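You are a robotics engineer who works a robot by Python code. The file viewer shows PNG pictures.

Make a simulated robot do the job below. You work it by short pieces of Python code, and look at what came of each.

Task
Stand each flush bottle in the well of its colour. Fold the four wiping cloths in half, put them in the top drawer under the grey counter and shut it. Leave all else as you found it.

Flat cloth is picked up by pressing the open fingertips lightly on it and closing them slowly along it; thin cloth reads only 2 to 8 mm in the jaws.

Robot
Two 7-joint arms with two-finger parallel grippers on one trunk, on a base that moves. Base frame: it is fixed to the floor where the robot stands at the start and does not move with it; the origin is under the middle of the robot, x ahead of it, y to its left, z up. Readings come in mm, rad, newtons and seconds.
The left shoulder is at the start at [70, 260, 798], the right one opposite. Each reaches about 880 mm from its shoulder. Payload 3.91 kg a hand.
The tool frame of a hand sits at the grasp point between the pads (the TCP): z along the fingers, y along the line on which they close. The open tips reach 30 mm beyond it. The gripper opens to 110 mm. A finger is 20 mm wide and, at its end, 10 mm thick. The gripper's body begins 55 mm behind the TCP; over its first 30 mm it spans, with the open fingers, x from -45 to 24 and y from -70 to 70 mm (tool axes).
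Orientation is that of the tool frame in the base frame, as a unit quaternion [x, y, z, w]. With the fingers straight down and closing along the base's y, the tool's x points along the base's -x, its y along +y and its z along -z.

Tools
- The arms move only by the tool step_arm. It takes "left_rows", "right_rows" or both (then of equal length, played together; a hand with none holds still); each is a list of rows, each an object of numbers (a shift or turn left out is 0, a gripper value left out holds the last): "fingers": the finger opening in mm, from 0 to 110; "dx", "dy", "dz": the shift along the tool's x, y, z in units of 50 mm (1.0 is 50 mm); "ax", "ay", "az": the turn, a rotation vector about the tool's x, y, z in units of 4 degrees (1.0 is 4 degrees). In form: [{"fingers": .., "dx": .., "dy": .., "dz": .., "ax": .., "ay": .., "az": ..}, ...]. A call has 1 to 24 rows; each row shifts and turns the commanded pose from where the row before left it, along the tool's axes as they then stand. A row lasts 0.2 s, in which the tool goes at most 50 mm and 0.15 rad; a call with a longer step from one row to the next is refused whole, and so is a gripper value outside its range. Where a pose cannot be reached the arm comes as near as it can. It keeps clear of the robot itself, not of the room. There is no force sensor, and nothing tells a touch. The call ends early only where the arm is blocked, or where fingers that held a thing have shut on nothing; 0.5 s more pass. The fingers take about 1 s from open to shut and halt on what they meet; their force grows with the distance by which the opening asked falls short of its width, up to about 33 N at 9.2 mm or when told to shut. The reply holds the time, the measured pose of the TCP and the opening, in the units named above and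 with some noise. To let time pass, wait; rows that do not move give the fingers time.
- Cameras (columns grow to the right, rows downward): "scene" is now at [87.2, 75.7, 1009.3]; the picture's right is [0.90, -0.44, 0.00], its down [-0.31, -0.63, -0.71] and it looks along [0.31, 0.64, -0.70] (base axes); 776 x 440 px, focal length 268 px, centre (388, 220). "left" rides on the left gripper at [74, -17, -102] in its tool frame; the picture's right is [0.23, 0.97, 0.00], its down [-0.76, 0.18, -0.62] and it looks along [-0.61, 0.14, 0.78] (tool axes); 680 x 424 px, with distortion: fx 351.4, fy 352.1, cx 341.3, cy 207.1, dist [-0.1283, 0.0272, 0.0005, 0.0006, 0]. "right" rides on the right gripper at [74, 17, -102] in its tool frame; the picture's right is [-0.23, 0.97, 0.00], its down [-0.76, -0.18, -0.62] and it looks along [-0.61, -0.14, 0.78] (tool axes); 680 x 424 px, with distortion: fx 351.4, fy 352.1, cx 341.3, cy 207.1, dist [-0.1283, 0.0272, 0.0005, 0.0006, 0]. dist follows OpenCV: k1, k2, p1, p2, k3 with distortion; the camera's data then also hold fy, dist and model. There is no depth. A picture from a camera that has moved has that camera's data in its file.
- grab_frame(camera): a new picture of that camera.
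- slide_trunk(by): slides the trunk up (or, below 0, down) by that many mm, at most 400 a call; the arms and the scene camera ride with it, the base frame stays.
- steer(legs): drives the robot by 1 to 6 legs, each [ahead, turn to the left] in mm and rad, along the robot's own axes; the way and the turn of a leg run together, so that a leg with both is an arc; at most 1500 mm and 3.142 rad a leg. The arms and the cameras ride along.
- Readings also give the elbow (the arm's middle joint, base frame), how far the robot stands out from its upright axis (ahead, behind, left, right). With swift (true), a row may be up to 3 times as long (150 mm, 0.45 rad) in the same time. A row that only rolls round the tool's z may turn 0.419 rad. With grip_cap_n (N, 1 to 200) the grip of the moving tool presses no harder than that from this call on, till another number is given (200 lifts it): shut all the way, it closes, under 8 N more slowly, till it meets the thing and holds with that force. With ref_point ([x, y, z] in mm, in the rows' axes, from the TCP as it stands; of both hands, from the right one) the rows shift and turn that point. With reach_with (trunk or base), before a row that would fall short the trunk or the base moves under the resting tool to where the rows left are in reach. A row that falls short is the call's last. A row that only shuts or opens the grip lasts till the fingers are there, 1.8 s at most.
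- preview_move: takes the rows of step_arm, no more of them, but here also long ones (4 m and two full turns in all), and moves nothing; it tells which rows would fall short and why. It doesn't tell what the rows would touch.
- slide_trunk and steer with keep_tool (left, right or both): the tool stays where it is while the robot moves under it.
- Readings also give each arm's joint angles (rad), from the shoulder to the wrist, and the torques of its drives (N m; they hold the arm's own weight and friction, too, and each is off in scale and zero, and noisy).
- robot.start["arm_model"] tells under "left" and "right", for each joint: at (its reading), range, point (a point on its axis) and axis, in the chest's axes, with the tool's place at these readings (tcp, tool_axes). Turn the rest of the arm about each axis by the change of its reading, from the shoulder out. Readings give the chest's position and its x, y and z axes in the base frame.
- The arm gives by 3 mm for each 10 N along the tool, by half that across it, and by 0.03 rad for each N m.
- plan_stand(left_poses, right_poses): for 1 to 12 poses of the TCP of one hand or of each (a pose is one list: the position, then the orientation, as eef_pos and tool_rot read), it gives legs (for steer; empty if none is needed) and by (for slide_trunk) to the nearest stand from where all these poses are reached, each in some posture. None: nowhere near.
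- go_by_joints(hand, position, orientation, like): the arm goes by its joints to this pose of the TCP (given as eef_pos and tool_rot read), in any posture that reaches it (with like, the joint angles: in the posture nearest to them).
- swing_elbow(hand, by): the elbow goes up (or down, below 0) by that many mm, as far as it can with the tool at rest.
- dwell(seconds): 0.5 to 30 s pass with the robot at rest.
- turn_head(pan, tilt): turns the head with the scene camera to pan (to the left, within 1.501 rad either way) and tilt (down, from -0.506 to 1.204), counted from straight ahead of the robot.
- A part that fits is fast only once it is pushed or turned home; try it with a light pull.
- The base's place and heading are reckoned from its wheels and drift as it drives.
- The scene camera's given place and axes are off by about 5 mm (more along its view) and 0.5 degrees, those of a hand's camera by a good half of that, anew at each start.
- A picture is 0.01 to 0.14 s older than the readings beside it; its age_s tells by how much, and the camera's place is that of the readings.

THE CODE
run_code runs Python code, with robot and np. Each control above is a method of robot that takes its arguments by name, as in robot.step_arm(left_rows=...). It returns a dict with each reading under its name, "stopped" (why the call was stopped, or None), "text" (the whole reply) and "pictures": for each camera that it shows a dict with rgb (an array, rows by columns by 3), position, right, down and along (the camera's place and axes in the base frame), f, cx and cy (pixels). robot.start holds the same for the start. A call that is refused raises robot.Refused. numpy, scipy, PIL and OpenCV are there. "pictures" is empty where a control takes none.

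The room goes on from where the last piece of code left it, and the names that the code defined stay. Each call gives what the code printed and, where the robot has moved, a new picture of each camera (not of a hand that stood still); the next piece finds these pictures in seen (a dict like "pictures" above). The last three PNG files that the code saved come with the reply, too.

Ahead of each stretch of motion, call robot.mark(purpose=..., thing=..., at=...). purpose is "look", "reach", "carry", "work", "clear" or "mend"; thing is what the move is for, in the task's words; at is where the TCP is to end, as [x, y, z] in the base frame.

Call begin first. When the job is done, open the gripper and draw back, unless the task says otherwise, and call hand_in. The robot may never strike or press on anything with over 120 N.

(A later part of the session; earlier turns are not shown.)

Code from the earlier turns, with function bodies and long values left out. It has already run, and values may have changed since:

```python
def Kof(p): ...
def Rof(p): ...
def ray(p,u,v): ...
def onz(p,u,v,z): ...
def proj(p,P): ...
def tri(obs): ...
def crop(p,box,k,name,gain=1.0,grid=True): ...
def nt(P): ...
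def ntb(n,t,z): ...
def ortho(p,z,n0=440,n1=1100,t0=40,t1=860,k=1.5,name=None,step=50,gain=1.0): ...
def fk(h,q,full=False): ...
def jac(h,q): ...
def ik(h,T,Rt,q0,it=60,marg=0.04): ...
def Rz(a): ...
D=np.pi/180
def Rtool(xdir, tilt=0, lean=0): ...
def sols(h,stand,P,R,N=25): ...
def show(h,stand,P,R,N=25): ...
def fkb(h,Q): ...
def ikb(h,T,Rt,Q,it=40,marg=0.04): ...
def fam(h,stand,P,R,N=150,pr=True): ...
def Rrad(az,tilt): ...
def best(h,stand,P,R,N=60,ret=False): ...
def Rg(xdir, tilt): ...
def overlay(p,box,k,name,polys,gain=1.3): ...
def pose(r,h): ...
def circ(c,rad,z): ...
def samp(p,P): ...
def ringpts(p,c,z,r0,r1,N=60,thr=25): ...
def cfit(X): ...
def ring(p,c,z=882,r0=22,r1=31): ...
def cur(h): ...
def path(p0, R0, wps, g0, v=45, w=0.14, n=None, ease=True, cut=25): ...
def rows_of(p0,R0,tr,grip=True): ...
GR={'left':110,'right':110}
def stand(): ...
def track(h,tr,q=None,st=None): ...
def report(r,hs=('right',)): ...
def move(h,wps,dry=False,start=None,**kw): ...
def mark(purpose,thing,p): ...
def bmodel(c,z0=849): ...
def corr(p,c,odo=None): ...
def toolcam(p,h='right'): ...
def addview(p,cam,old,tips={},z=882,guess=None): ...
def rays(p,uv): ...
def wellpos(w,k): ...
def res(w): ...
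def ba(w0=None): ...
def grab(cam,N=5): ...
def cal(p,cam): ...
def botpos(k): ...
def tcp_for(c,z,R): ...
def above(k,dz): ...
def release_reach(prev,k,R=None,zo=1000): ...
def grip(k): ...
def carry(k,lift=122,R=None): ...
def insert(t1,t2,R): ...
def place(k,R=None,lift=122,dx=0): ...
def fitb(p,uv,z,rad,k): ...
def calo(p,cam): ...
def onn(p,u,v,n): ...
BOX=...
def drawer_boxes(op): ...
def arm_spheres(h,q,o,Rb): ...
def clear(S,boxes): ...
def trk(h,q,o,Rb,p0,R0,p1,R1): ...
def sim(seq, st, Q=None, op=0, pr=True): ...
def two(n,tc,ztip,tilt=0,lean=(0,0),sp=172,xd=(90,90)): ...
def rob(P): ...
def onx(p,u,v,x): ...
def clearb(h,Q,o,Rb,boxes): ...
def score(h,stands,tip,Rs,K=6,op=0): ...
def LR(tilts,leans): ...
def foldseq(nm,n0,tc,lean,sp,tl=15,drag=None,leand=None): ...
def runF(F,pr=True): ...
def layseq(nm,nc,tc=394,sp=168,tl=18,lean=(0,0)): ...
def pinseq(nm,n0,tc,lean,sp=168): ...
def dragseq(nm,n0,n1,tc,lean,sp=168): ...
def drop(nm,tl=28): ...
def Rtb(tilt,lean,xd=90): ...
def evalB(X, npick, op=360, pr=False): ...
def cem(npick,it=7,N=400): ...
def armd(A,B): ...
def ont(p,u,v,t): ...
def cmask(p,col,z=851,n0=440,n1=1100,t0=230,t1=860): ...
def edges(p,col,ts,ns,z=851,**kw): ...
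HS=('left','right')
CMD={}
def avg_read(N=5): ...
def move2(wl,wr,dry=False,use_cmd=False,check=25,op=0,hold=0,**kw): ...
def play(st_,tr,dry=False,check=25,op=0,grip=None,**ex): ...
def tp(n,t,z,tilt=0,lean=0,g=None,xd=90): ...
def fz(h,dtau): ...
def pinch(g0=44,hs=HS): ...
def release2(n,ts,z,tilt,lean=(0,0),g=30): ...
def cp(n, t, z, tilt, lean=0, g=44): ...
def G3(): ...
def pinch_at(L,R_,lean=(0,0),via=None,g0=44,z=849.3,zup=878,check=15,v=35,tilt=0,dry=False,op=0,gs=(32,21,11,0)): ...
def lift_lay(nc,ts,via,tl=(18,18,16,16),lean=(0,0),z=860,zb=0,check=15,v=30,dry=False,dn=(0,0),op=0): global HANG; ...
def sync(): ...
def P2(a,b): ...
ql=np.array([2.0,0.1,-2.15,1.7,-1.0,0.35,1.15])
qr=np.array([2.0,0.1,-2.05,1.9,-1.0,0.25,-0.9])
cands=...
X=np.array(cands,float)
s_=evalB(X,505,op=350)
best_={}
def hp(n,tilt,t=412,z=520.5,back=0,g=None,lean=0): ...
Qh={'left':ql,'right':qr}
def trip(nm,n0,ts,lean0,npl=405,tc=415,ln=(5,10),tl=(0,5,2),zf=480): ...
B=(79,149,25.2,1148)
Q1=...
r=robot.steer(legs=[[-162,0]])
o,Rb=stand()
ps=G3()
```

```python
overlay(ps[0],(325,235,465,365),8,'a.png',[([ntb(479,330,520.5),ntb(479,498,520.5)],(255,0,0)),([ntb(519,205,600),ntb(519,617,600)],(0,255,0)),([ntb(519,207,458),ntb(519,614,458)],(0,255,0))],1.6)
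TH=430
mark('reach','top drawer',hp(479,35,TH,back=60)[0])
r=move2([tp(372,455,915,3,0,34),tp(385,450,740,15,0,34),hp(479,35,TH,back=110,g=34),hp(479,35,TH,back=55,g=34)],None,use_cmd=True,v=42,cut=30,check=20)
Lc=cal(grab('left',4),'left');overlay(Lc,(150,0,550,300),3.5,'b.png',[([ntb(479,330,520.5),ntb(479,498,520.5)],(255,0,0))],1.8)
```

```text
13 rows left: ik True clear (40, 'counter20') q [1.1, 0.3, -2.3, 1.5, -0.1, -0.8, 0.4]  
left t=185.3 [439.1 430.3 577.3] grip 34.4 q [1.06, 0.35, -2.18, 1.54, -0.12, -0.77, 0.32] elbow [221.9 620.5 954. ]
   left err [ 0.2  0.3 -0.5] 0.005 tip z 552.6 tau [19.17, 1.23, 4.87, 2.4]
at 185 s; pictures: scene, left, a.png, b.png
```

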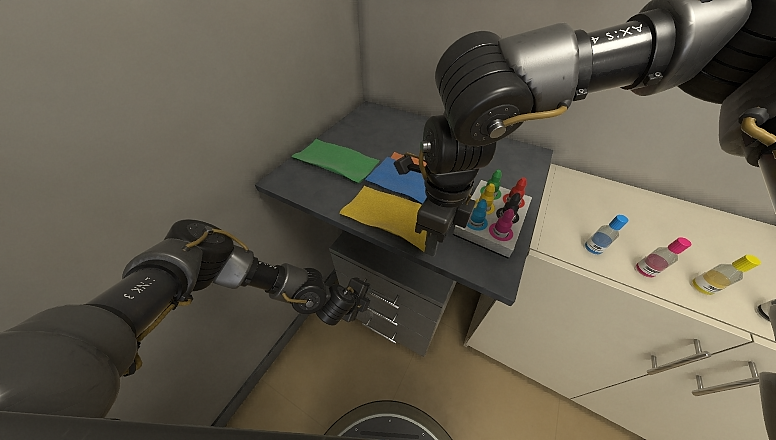

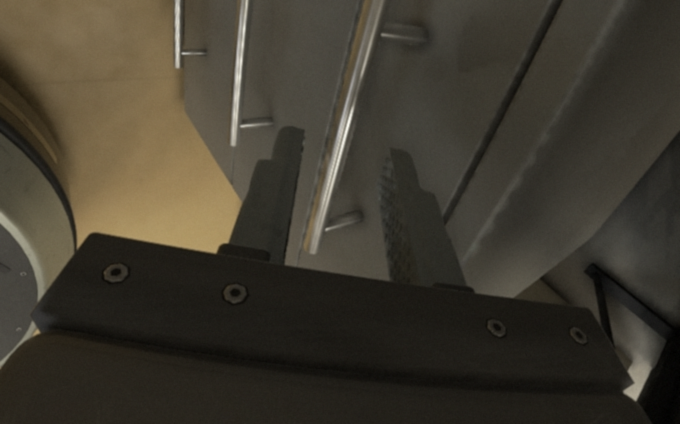

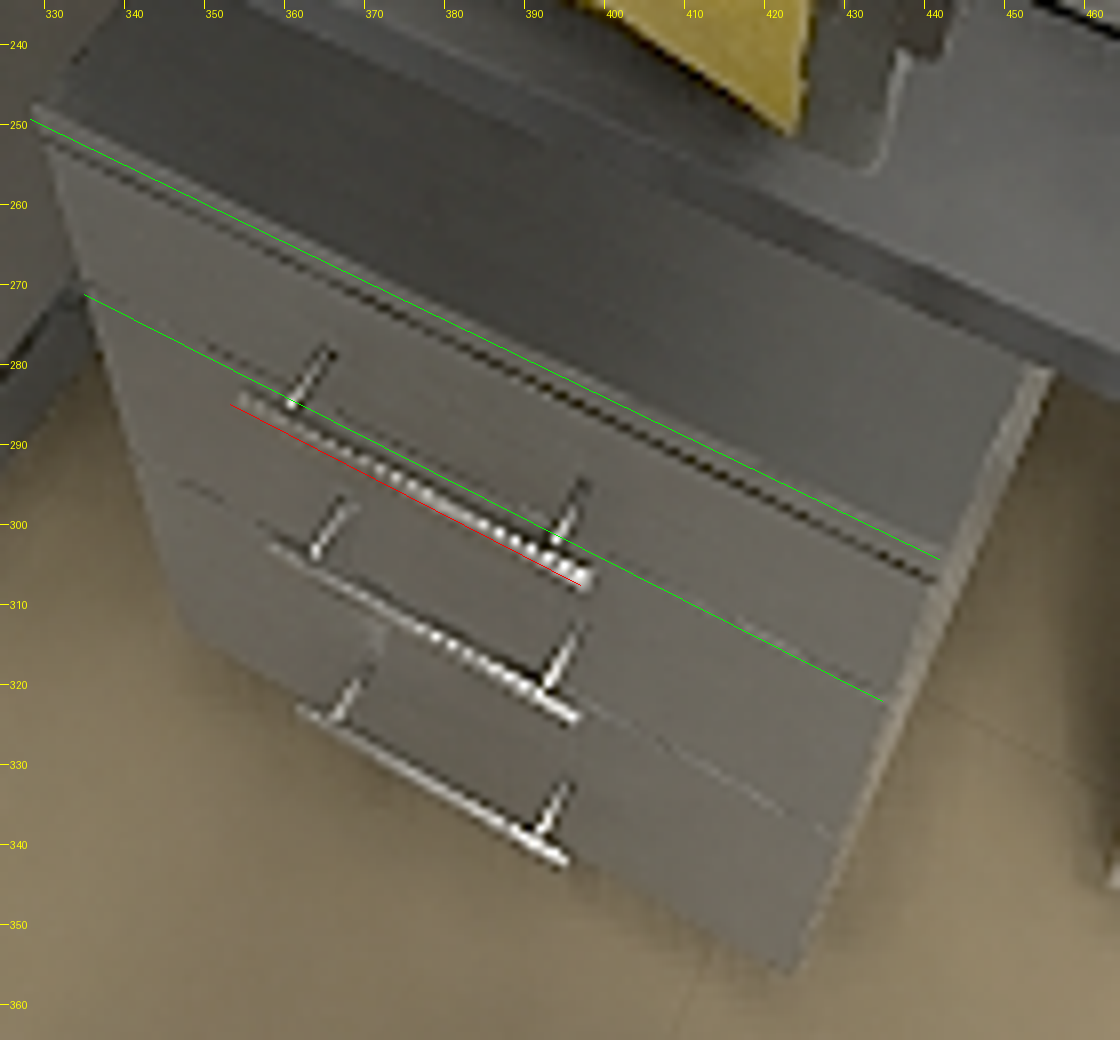

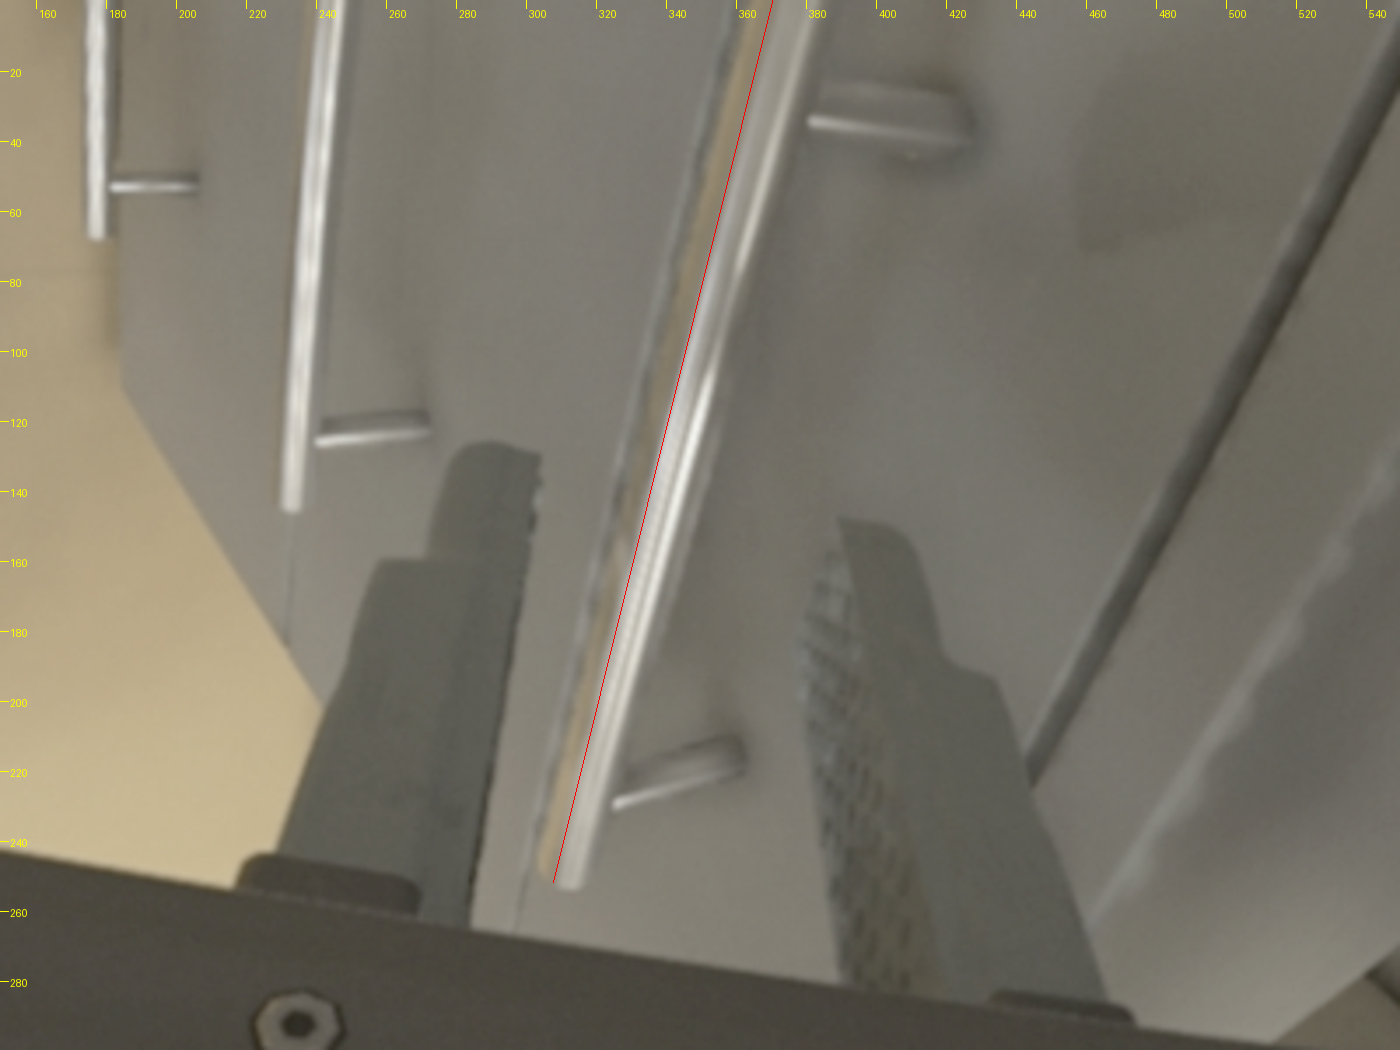

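```python
sync();NH=481
mark('reach','top drawer',hp(NH,35,TH)[0])
r=move2([hp(NH,35,TH,g=34)],None,use_cmd=True,v=22,check=10)
r=robot.step_arm(left_rows=[{'fingers':0}],grip_cap_n=25);GR['left']=0;report(r,('left',))
assert 7<r['left_grip_width']<16
mark('work','top drawer',hp(NH-250,25,TH)[0])
r=move2([hp(NH-250*f,35-10*f,TH) for f in(.2,.4,.6,.8,1)],None,use_cmd=True,v=22,check=10)
```

```text
4 rows left: ik True clear (26, 'unit14') q [1.0, 0.2, -2.2, 1.3, -0.1, -0.6, 0.3]  
left t=187.1 [472.8 431.  532.5] grip 34.4 q [0.98, 0.25, -2.16, 1.25, -0.08, -0.62, 0.3] elbow [229.3 581.7 924. ]
   left err [ 0.4  1.  -0.3] 0.007 tip z 507.9 tau [19.44, 0.37, 4.61, 1.12]
left t=188.7 [473.4 431.3 532.3] grip 11.8 q [0.98, 0.25, -2.17, 1.25, -0.08, -0.62, 0.29] elbow [229.6 582.7 924. ]
13 rows left: ik True clear (34, 'unit14') q [0.9, 0.5, -2.5, 1.8, 0.3, -1.0, 0.1]  
left t=191.6 [226.1 432.9 534.9] grip 11.8 q [0.72, 0.65, -2.16, 1.84, 0.26, -0.96, -0.18] elbow [ 75.2 664.7 897. ]
   left err [1.5 2.9 0.8] 0.012 tip z 507.8 tau [5.58, 1.77, 0.99, 7.04]
at 192 s; pictures: scene, left
```

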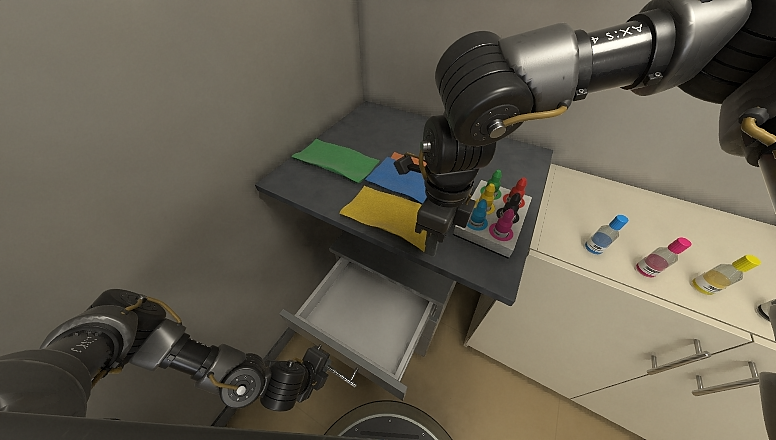

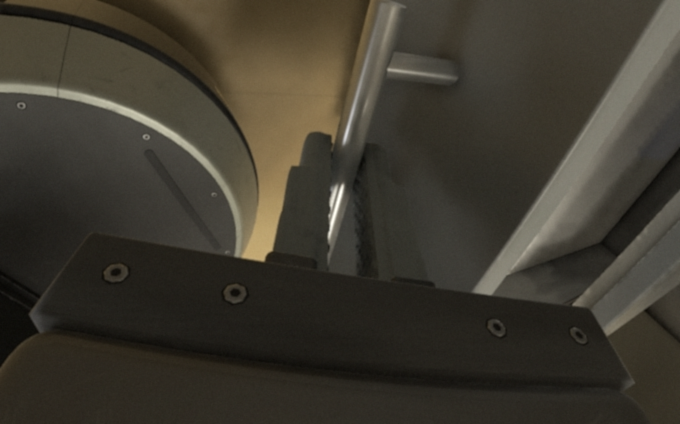

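```python
Sd=cal(grab('scene',5),'scene');Ld=cal(grab('left',4),'left')
crop(Sd,(270,235,465,410),7,'a.png',1.7);crop(Ld,(440,0,680,360),3.5,'b.png',2.0)
```

```text
at 192 s; pictures: a.png, b.png
```

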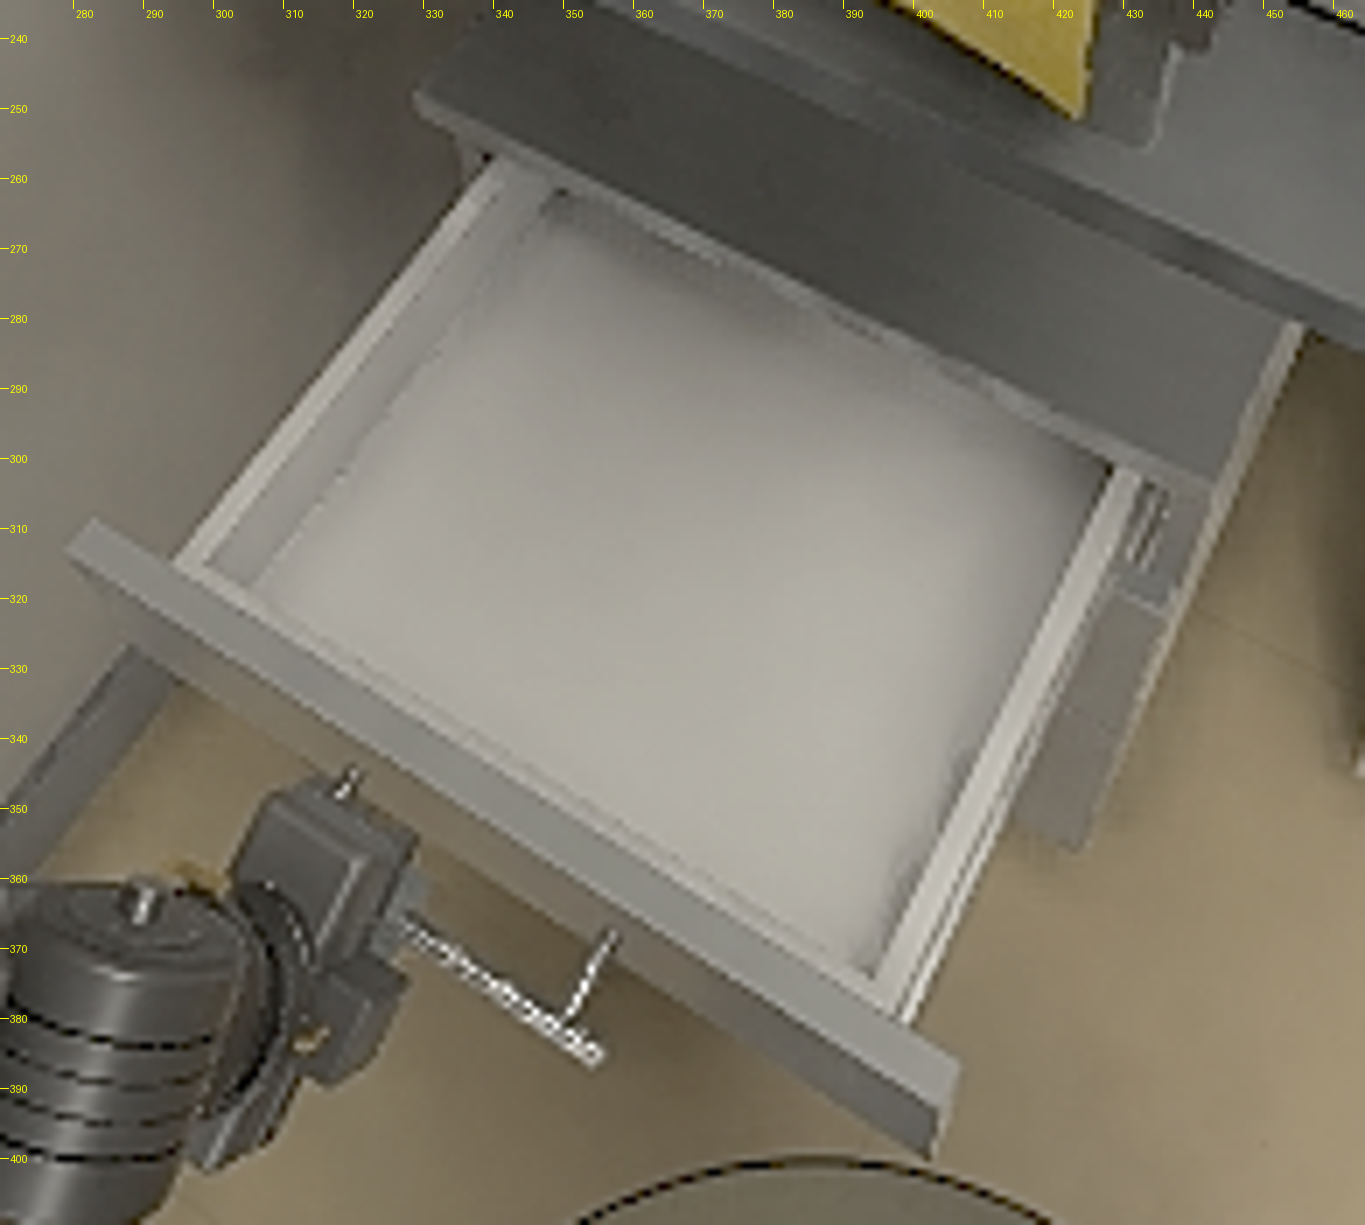

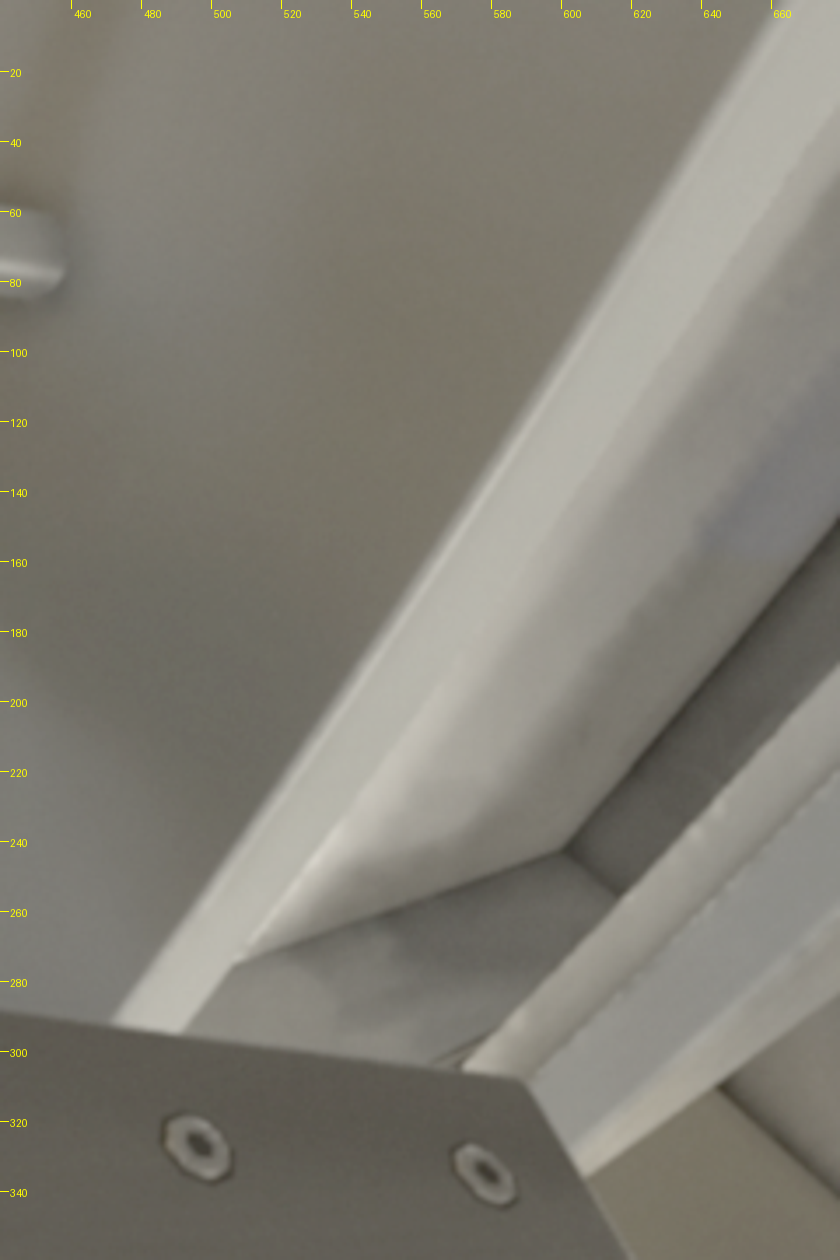

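```python
print('front',[nt(onz(Sd,*q,580)) for q in[(283,308.5),(279,313),(406.5,386.5),(403.5,393)]])
for z in(550,560,570): print(z,[nt(onz(Sd,*q,z)) for q in[(299,315.5),(394,374),(341,259),(428.5,302)]])
for t_ in(565,575): print(t_,[ont(Sd,*q,t_) for q in[(305,318.5),(347,266)]])
for t_ in(245,255): print(t_,[ont(Ld,*q,t_) for q in[(600,242),(506,275),(618,255)]])
```

```text
front [array([291.8, 618. , 580. ]), array([275.9, 618.8, 580. ]), array([286.4, 207.4, 580. ]), array([270.5, 207.9, 580. ])]
550 [array([303.8, 576.5, 550. ]), array([301.6, 249.8, 550. ]), array([531.7, 581.2, 550. ]), array([531.2, 247. , 550. ])]
560 [array([301.9, 571.7, 560. ]), array([299.8, 249.1, 560. ]), array([527. , 576.3, 560. ]), array([526.5, 246.3, 560. ])]
570 [array([300. , 566.9, 570. ]), array([297.9, 248.3, 570. ]), array([522.2, 571.4, 570. ]), array([521.8, 245.5, 570. ])]
565 [array([309.8, 565. , 526.8]), array([537.2, 565. , 508. ])]
575 [array([314. , 575. , 504.8]), array([547.4, 575. , 485.5])]
245 [array([766.9, 245. , 490.7]), array([522.6, 245. , 489.8]), array([773.3, 245. , 522. ])]
255 [array([744.2, 255. , 495.7]), array([509.2, 255. , 494.8]), array([750.4, 255. , 525.8])]
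at 192 s; pictures: none, as the robot has not moved
```

```python
def drawer_boxes(op):
    if op<=0: return {}
    f=521-op
    return {'dfront':((f,207,458),(f+19,618,581)),'dbox':((f,235,465),(f+31,592,556)),'dR':((f,235,465),(521,248,556)),'dL':((f,577,465),(521,592,556)),'dfloor':((f,235,462),(521,592,490))}
mark('work','top drawer',hp(NH-330,20,TH+3)[0])
OP=250
for d,ti in((295,22),(330,20)):
    r=move2([hp(NH-d,ti,TH+3)],None,use_cmd=True,v=14,check=10)
    e=cur('left')[0]-CMD['left'][0];OP=d-e[0]
    if e[0]>5: print('end stop?');break
print(OP)
```

```text
5 rows left: ik True clear (62, 'lwall4') q [0.7, 0.7, -2.2, 1.9, 0.3, -1.0, -0.2]  
left t=193.0 [182.8 433.3 535.5] grip 11.8 q [0.64, 0.72, -2.14, 1.89, 0.32, -0.96, -0.28] elbow [ 41.2 670.6 894. ]
   left err [2.4 0.3 1.1] 0.016 tip z 507.9 tau [5.16, 6.65, 0.05, 4.69]
4 rows left: ik True clear (60, 'lwall4') q [0.6, 0.7, -2.2, 1.9, 0.4, -1.0, -0.3]  
left t=194.3 [148.  433.5 535.8] grip 11.8 q [0.58, 0.75, -2.15, 1.92, 0.39, -0.98, -0.36] elbow [ 18.8 673.3 893. ]
   left err [2.2 0.5 1.2] 0.014 tip z 507.7 tau [3.83, 8.12, -0.71, 5.16]
327.8454704746541
at 194 s; pictures: scene, left
```

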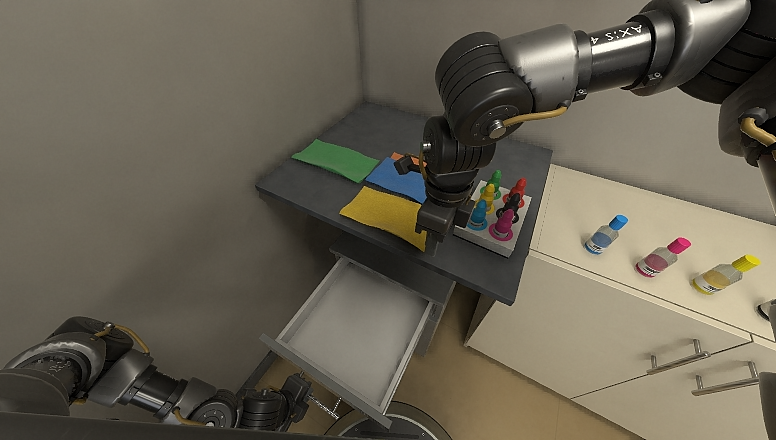

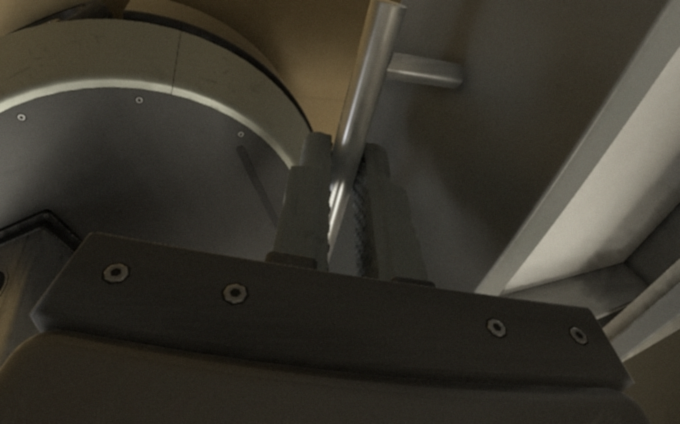

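```python
OP=328
mark('clear','top drawer',hp(NH-OP,20,TH+3,back=50)[0])
r=robot.step_arm(left_rows=[{'fingers':34}],grip_cap_n=200);GR['left']=34;report(r,('left',));sync()
wl=[hp(NH-OP,20,TH+3,back=45,g=34),tp(190,455,680,8,0,34),tp(340,474,830,0,0,34),tp(400,474,925,0,0,34),tp(506,474,900,6,0,34)]
wr=[tp(455,251,945,0,0,34),tp(505,306,900,6,0,34)]
tl_=path(*CMD['left'],wl,34,v=42,cut=35);tr_=path(*CMD['right'],wr[1:],34,n=6)
tr_=[(*CMD['right'],34)]*(len(tl_)-6)+tr_
mark('reach','yellow wiping cloth',tp(505,306,900,6)[0])
r=play(dict(CMD),{'left':tl_,'right':tr_},op=OP,check=12)
```

```text
left t=195.1 [145.8 433.5 533.9] grip 33.7 q [0.58, 0.76, -2.14, 1.92, 0.37, -0.97, -0.34] elbow [ 17.9 673.6 893. ]
16 rows left: ik True clear (23, 'lwall4') q [1.9, 0.3, -1.9, 1.6, -1.2, 0.2, 0.9] right: ik True clear (57, 'bottles14') q [1.9, 0.0, -1.9, 1.7, -1.2, 0.2, -1.0] arms 30 
left t=199.1 [503.4 476.7 929.9] grip 33.7 q [1.9, 0.24, -2.0, 1.6, -1.15, 0.24, 0.92] elbow [ 283.9  603.6 1259. ]
right t=199.1 [502.1 305.7 930. ] grip 33.7 q [1.96, 0.03, -1.98, 1.75, -1.17, 0.23, -1.0] elbow [ 524.   89. 1281.]
   left err [0.5 2.7 0.1] 0.009 tip z 900.1 tau [23.59, 1.24, 6.42, -2.95]
   right err [ 0.2 -0.3  0.2] 0.002 tip z 900.2 tau [20.51, 2.18, 7.87, -1.75]
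at 199 s; pictures: scene, right, left
```

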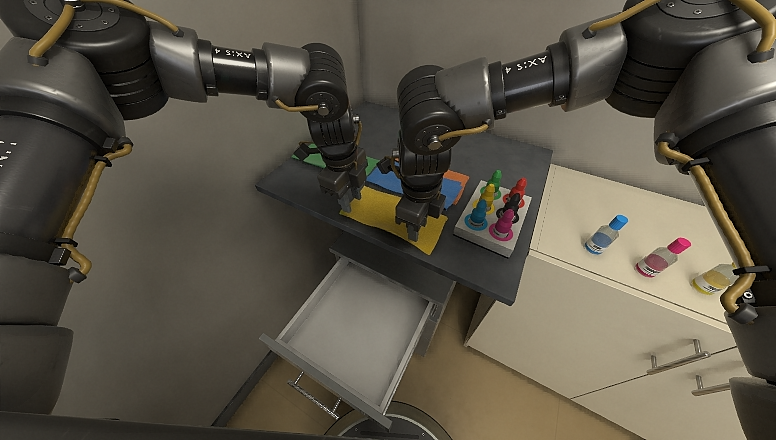

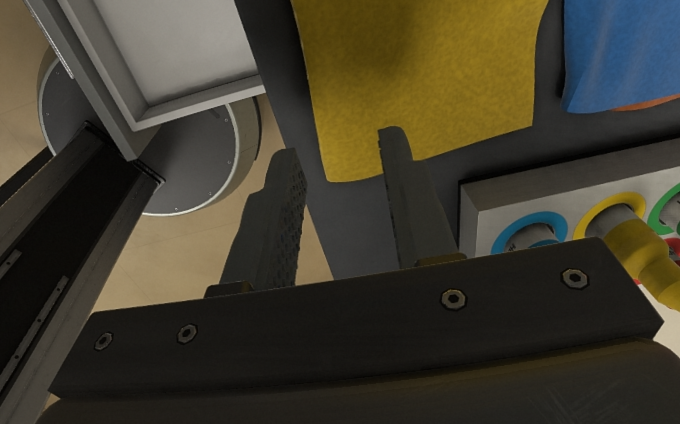

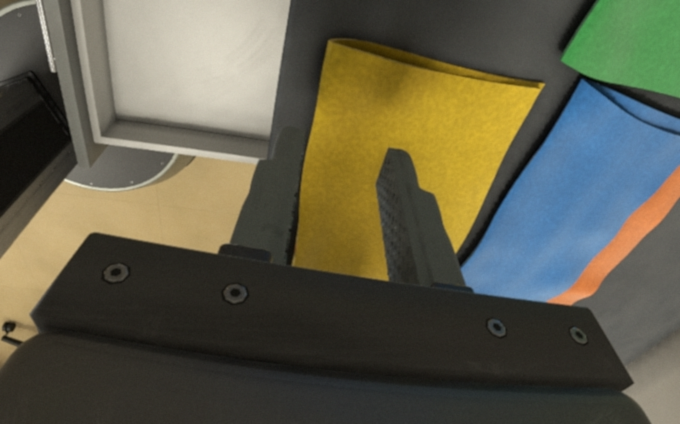

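```python
sync();ps=G3()
for p in ps: print(edges(p,'yellow',(280,306,340,440,474,505),(520,600),z=855))
X,e=tri([(ps[1],117,118),(ps[2],150,106)]);print('floor corner',nt(X),e)
X,e=tri([(ps[1],102,137),(ps[2],136,121)]);print('rim corner',nt(X),e)
crop(ps[1],(40,60,200,200),5,'a.png',1.2);crop(ps[2],(80,50,240,180),5,'b.png',1.5)
```

```text
({'t280': (490, 620), 't306': (498, 1096), 't340': (504, 1064), 't440': (500, 624), 't474': (500, 622), 't505': (498, 620)}, {'n520': (264, 496), 'n600': (268, 518)})
({'t280': None, 't306': None, 't340': None, 't440': (498, 624), 't474': (498, 620), 't505': (496, 620)}, {'n520': (350, 518), 'n600': (414, 518)})
({'t280': (492, 618), 't306': (494, 616), 't340': (498, 620), 't440': None, 't474': None, 't505': None}, {'n520': (262, 360), 'n600': (270, 342)})
floor corner [221.8 249.3 488.4] [0.9, 0.9]
rim corner [226.1 251.6 554.9] [0.6, 0.6]
at 199 s; pictures: a.png, b.png
```

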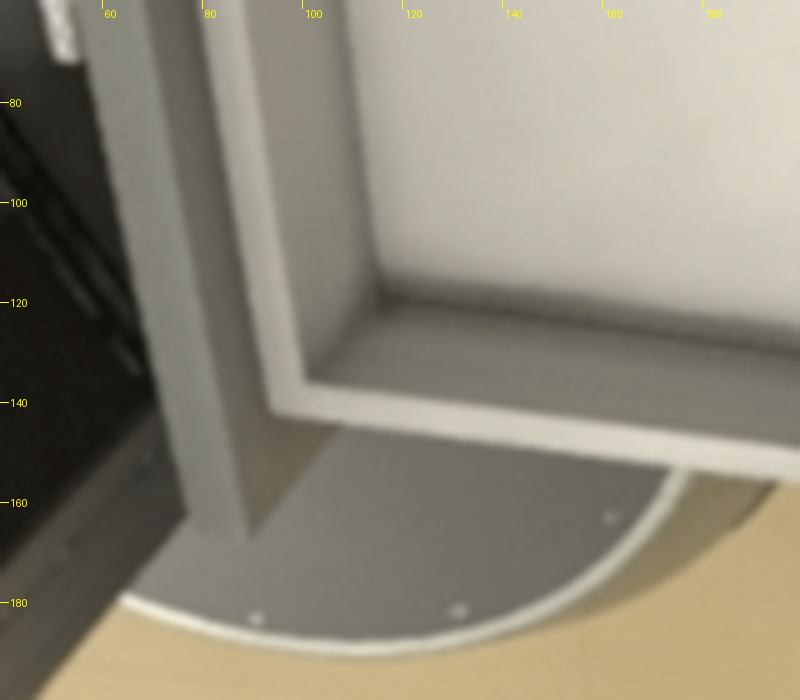

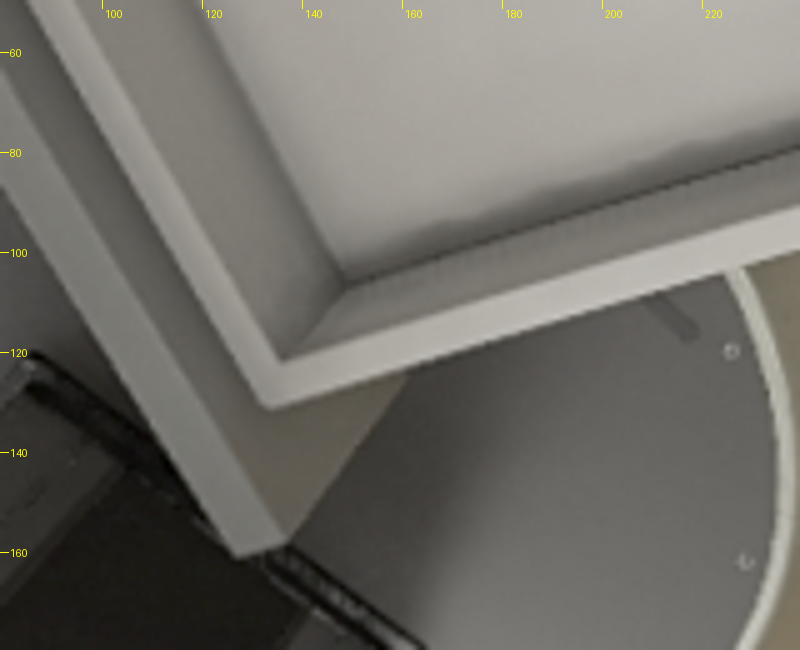

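```python
def crease_pick(cs,ts,lean=(0,0),tilt=6,g0=34,z=849.7,check=12,via=None,dry=False):
    W={};tr={}
    for i,h in enumerate(HS):
        zz=z+9*abs(np.sin(lean[i]*D));c=cs[i]+g0/2-7
        W[h]=list(via[i] if via else [])+[tp(c,ts[i],zz+26,tilt,lean[i],g0),tp(c,ts[i],zz+10,tilt,lean[i],g0)]
        p,R,_=tp(c,ts[i],zz,tilt,lean[i]);y=R[:,1]*np.sign(R[0,1])
        tr[h]=[(p+[0,0,4],R,g0),(p,R,g0),(p,R,g0)]
        gs=list(np.arange(g0-4,9,-4.0))+[0]
        for k,g in enumerate(gs): tr[h].append((p+y*(g0-max(g,6))/2,R,g))
        tr[h]+=tr[h][-1:]
    r=move2(W['left'],W['right'],use_cmd=True,v=30,cut=10,check=check,op=OP,dry=dry)
    if r is None: return None
    return play({h:CMD[h] for h in HS},tr,check=check,op=OP,grip_cap_n=200)
mark('reach','yellow wiping cloth',(504,306,880))
r=crease_pick((498,494.5),(475,306))
```

```text
3 rows left: ik True clear (93, 'counter12') q [1.8, 0.2, -2.0, 1.6, -1.1, 0.2, 0.9] right: ik True clear (45, 'bottles14') q [1.9, 0.0, -2.0, 1.7, -1.1, 0.2, -1.0] arms 30 
left t=200.2 [505.2 475.3 888.7] grip 33.7 q [1.83, 0.23, -2.02, 1.58, -1.12, 0.16, 0.92] elbow [ 293.3  603.3 1231. ]
right t=200.2 [501.  306.2 889.5] grip 33.7 q [1.88, 0.02, -2.02, 1.74, -1.14, 0.15, -1.0] elbow [ 530.2   97.4 1252. ]
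   left err [ 0.4  0.3 -0.8] 0.008 tip z 858.9 tau [24.09, 1.44, 6.29, -2.36]
   right err [-0.4  0.2 -0. ] 0.002 tip z 859.7 tau [20.6, 1.07, 7.99, -1.11]
11 rows left: ik True clear (83, 'counter12') q [1.8, 0.2, -2.0, 1.5, -1.1, 0.2, 0.9] right: ik True clear (41, 'bottles14') q [1.9, 0.0, -2.0, 1.7, -1.1, 0.1, -1.0] arms 30 
left t=202.8 [516.8 475.2 883.2] grip 3.7 q [1.81, 0.2, -2.03, 1.51, -1.11, 0.18, 0.88] elbow [ 300.7  594.3 1224. ]
right t=202.8 [513.1 307.1 883.4] grip 3.7 q [1.87, 0.02, -2.04, 1.7, -1.13, 0.14, -1.05] elbow [ 533.    96.4 1246. ]
   left err [-2.   0.2  2.2] 0.006 tip z 853.4 tau [21.83, 0.31, 5.15, -3.71]
   right err [-2.2  1.1  2.4] 0.006 tip z 853.6 tau [19.57, 2.27, 5.38, -1.19]
at 203 s; pictures: scene, right, left
```

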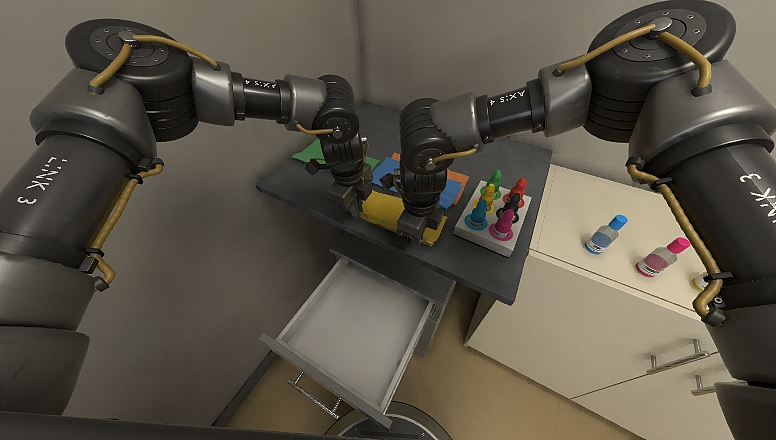

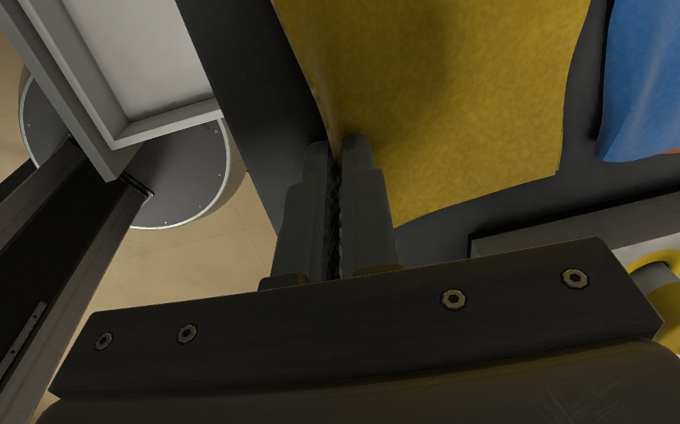

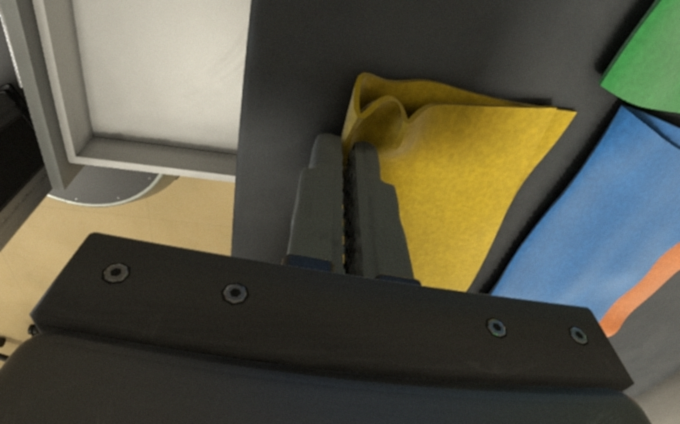

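```python
def to_drawer(via,td,zf,lean=(3,6),nend=295,dry=False,check=12,v=40):
    W=[list(via[i])+[tp(378,td[i],zf+380,0,lean[i]),tp(385,td[i],zf+230,6,lean[i]),tp(nend+138,td[i],zf+128,12,lean[i])] for i in(0,1)]
    return move2(*W,use_cmd=True,v=v,cut=40,check=check,op=OP,dry=dry)
def lay_drawer(td,zf,zend,lean=(3,6),nend=295,dry=False,check=8):
    W=[[tp(nend+115,td[i],zf+103,10,lean[i]),tp(nend+50,td[i],zend+33,5,lean[i]),tp(nend,td[i],zend,2,lean[i])] for i in(0,1)]
    return move2(*W,use_cmd=True,v=20,cut=15,check=check,op=OP,dry=dry)
TD=(498,329)
mark('carry','yellow wiping cloth',(295,329,530))
via=([tp(522,475,905,4),tp(490,482,980,0),tp(390,495,980,0,3)],[tp(518,306,905,4),tp(490,313,980,0),tp(390,326,980,0,6)])
r=to_drawer(via,TD,489)
ps=G3();crop(ps[0],(250,200,470,420),5,'a.png',1.5)
```

```text
17 rows left: ik True clear (21, 'counter21') q [1.3, 0.3, -2.1, 1.6, -0.8, -0.4, 0.7] right: ik True clear (20, 'counter21') q [1.4, -0.2, -2.3, 1.5, -0.9, -0.4, -1.0] arms 30 
left t=206.6 [427.7 497.8 645.6] grip 3.3 q [1.36, 0.33, -2.17, 1.58, -0.78, -0.39, 0.76] elbow [ 266.2  634.3 1054. ]
right t=206.6 [426.2 327.  646.2] grip 3.7 q [1.29, -0.13, -2.13, 1.49, -1.04, -0.47, -1.05] elbow [ 496.1  141.6 1030. ]
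   left err [ 1.   1.3 -0.7] 0.003 tip z 616.3 tau [22.34, 2.32, 4.76, -0.38]
   right err [-0.5  1.1  0. ] 0.004 tip z 617.0 tau [18.07, -1.79, 6.95, 1.39]
at 207 s; pictures: scene, right, left, a.png
```

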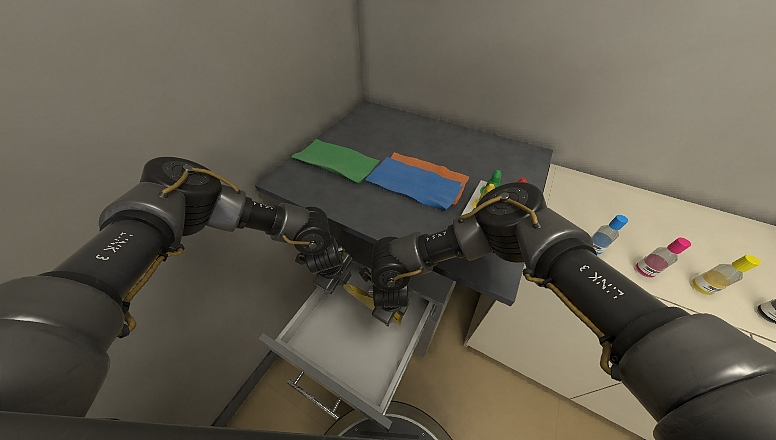

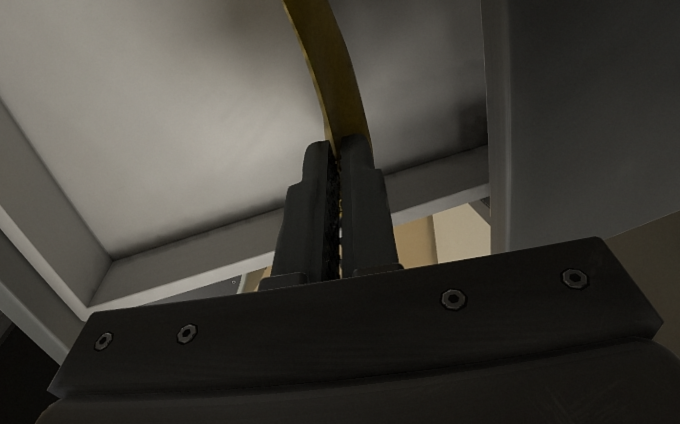

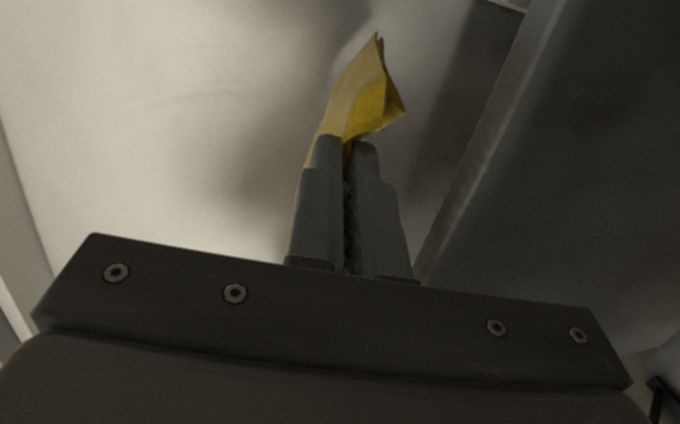

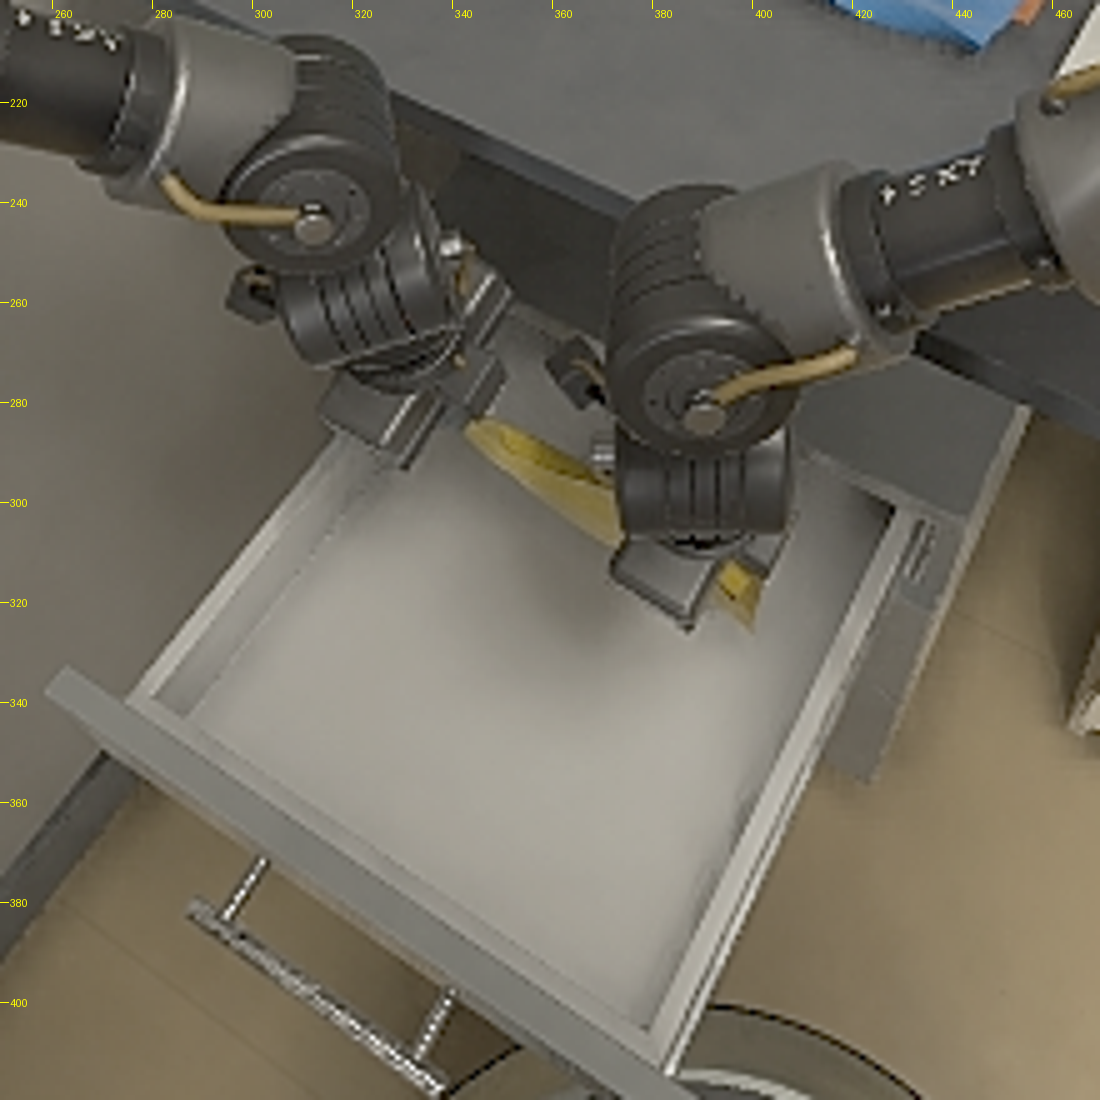

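```python
r=lay_drawer(TD,489,499)
```

```text
10 rows left: ik True clear (9, 'dfront10') q [1.1, 0.4, -2.3, 1.5, -0.7, -0.5, 0.7] right: ik True clear (9, 'dfront10') q [1.0, -0.3, -2.2, 1.2, -0.8, -0.5, -1.2] arms 34 
left t=209.6 [295.6 498.5 527.4] grip 3.3 q [1.05, 0.42, -2.16, 1.52, -0.73, -0.5, 0.61] elbow [203.4 639.9 957. ]
right t=209.6 [294.7 326.9 528.1] grip 3.7 q [0.89, -0.2, -2.06, 1.21, -0.91, -0.57, -1.33] elbow [414.6 130.5 906. ]
   left err [ 1.7  2.1 -1.5] 0.008 tip z 497.5 tau [17.98, 3.68, 3.29, 0.54]
   right err [ 0.8  1.  -0.7] 0.004 tip z 498.3 tau [13.59, -5.94, 5.59, 3.4]
at 210 s; pictures: scene, right, left
```

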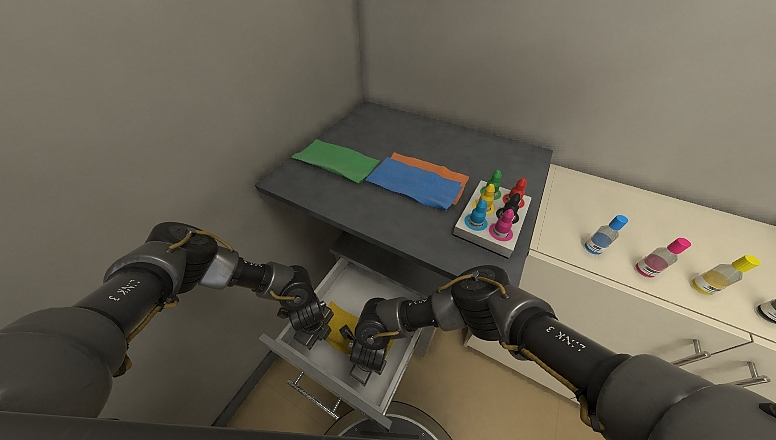

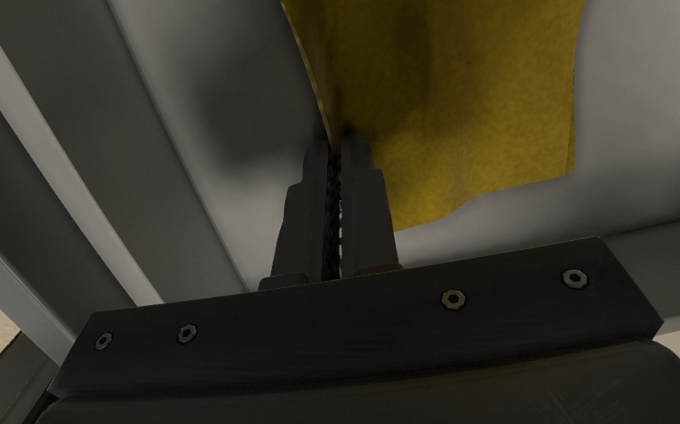

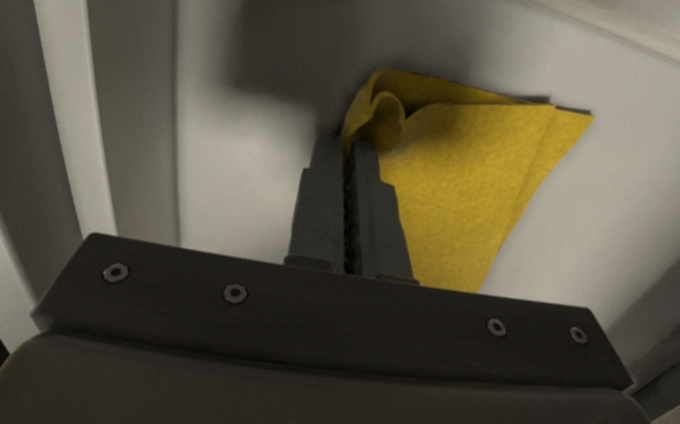

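```python
def out_of_drawer(td,zend,nxt,lean=(3,6),nend=295,check=8,dry=False):
    if not dry:
        r=move2(*[[tp(nend,td[i],zend+3,2,lean[i],30)] for i in(0,1)],use_cmd=True,n=2,ease=False,hold=2,check=check,op=OP)
        if r is None: return None
    W=[[tp(nend,td[i],zend+45,2,lean[i],32),tp(nend+25,td[i],zend+230,0,lean[i],34),tp(380,td[i],930,0,0,34)]+list(nxt[i]) for i in(0,1)]
    return move2(*W,use_cmd=True,v=44,cut=35,check=check,op=OP,dry=dry)
mark('clear','yellow wiping cloth',(600,320,950))
r=out_of_drawer(TD,499,([tp(610,486,925,6,0,34)],[tp(610,318,925,6,0,34)]))
ps=G3();ortho(ps[0],493,200,520,230,600,3.5,'a.png',20,1.3)
```

```text
4 rows left: ik True clear (9, 'dfront10') q [1.1, 0.4, -2.2, 1.5, -0.8, -0.5, 0.6] right: ik True clear (9, 'counter4') q [0.9, -0.2, -2.1, 1.2, -0.9, -0.6, -1.3] arms 35 
left t=210.5 [295.3 498.7 530.5] grip 30.3 q [1.06, 0.43, -2.15, 1.53, -0.74, -0.5, 0.61] elbow [203.1 642.1 959. ]
right t=210.5 [294.6 326.1 531. ] grip 29.6 q [0.89, -0.19, -2.06, 1.23, -0.92, -0.58, -1.32] elbow [416.5 129.8 907. ]
   left err [ 1.3  2.3 -1.4] 0.008 tip z 500.6 tau [18.29, 2.41, 3.93, 2.29]
   right err [ 0.7  0.2 -0.8] 0.004 tip z 501.2 tau [14.54, -7.9, 6.56, 3.36]
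17 rows left: ik True clear (23, 'dfront10') q [1.8, -0.0, -2.0, 0.9, -1.3, 0.4, 0.5] right: ik True clear (9, 'counter4') q [1.9, 0.1, -1.9, 1.3, -1.4, 0.2, -1.5] arms 21 
left t=214.4 [606.5 486.2 955.1] grip 33.3 q [1.87, -0.03, -2.11, 0.93, -1.2, 0.51, 0.57] elbow [ 335.2  512.9 1244. ]
right t=214.4 [606.8 317.9 954.9] grip 32.6 q [1.97, 0.02, -2.1, 1.36, -1.17, 0.39, -1.37] elbow [ 522.4   90.7 1282. ]
   left err [-0.4  0.2  0.3] 0.003 tip z 925.3 tau [26.3, 2.43, 4.26, -4.58]
   right err [-0.1 -0.1  0.1] 0.003 tip z 925.1 tau [23.09, 2.01, 7.22, -2.81]
at 214 s; pictures: scene, right, left, a.png
```

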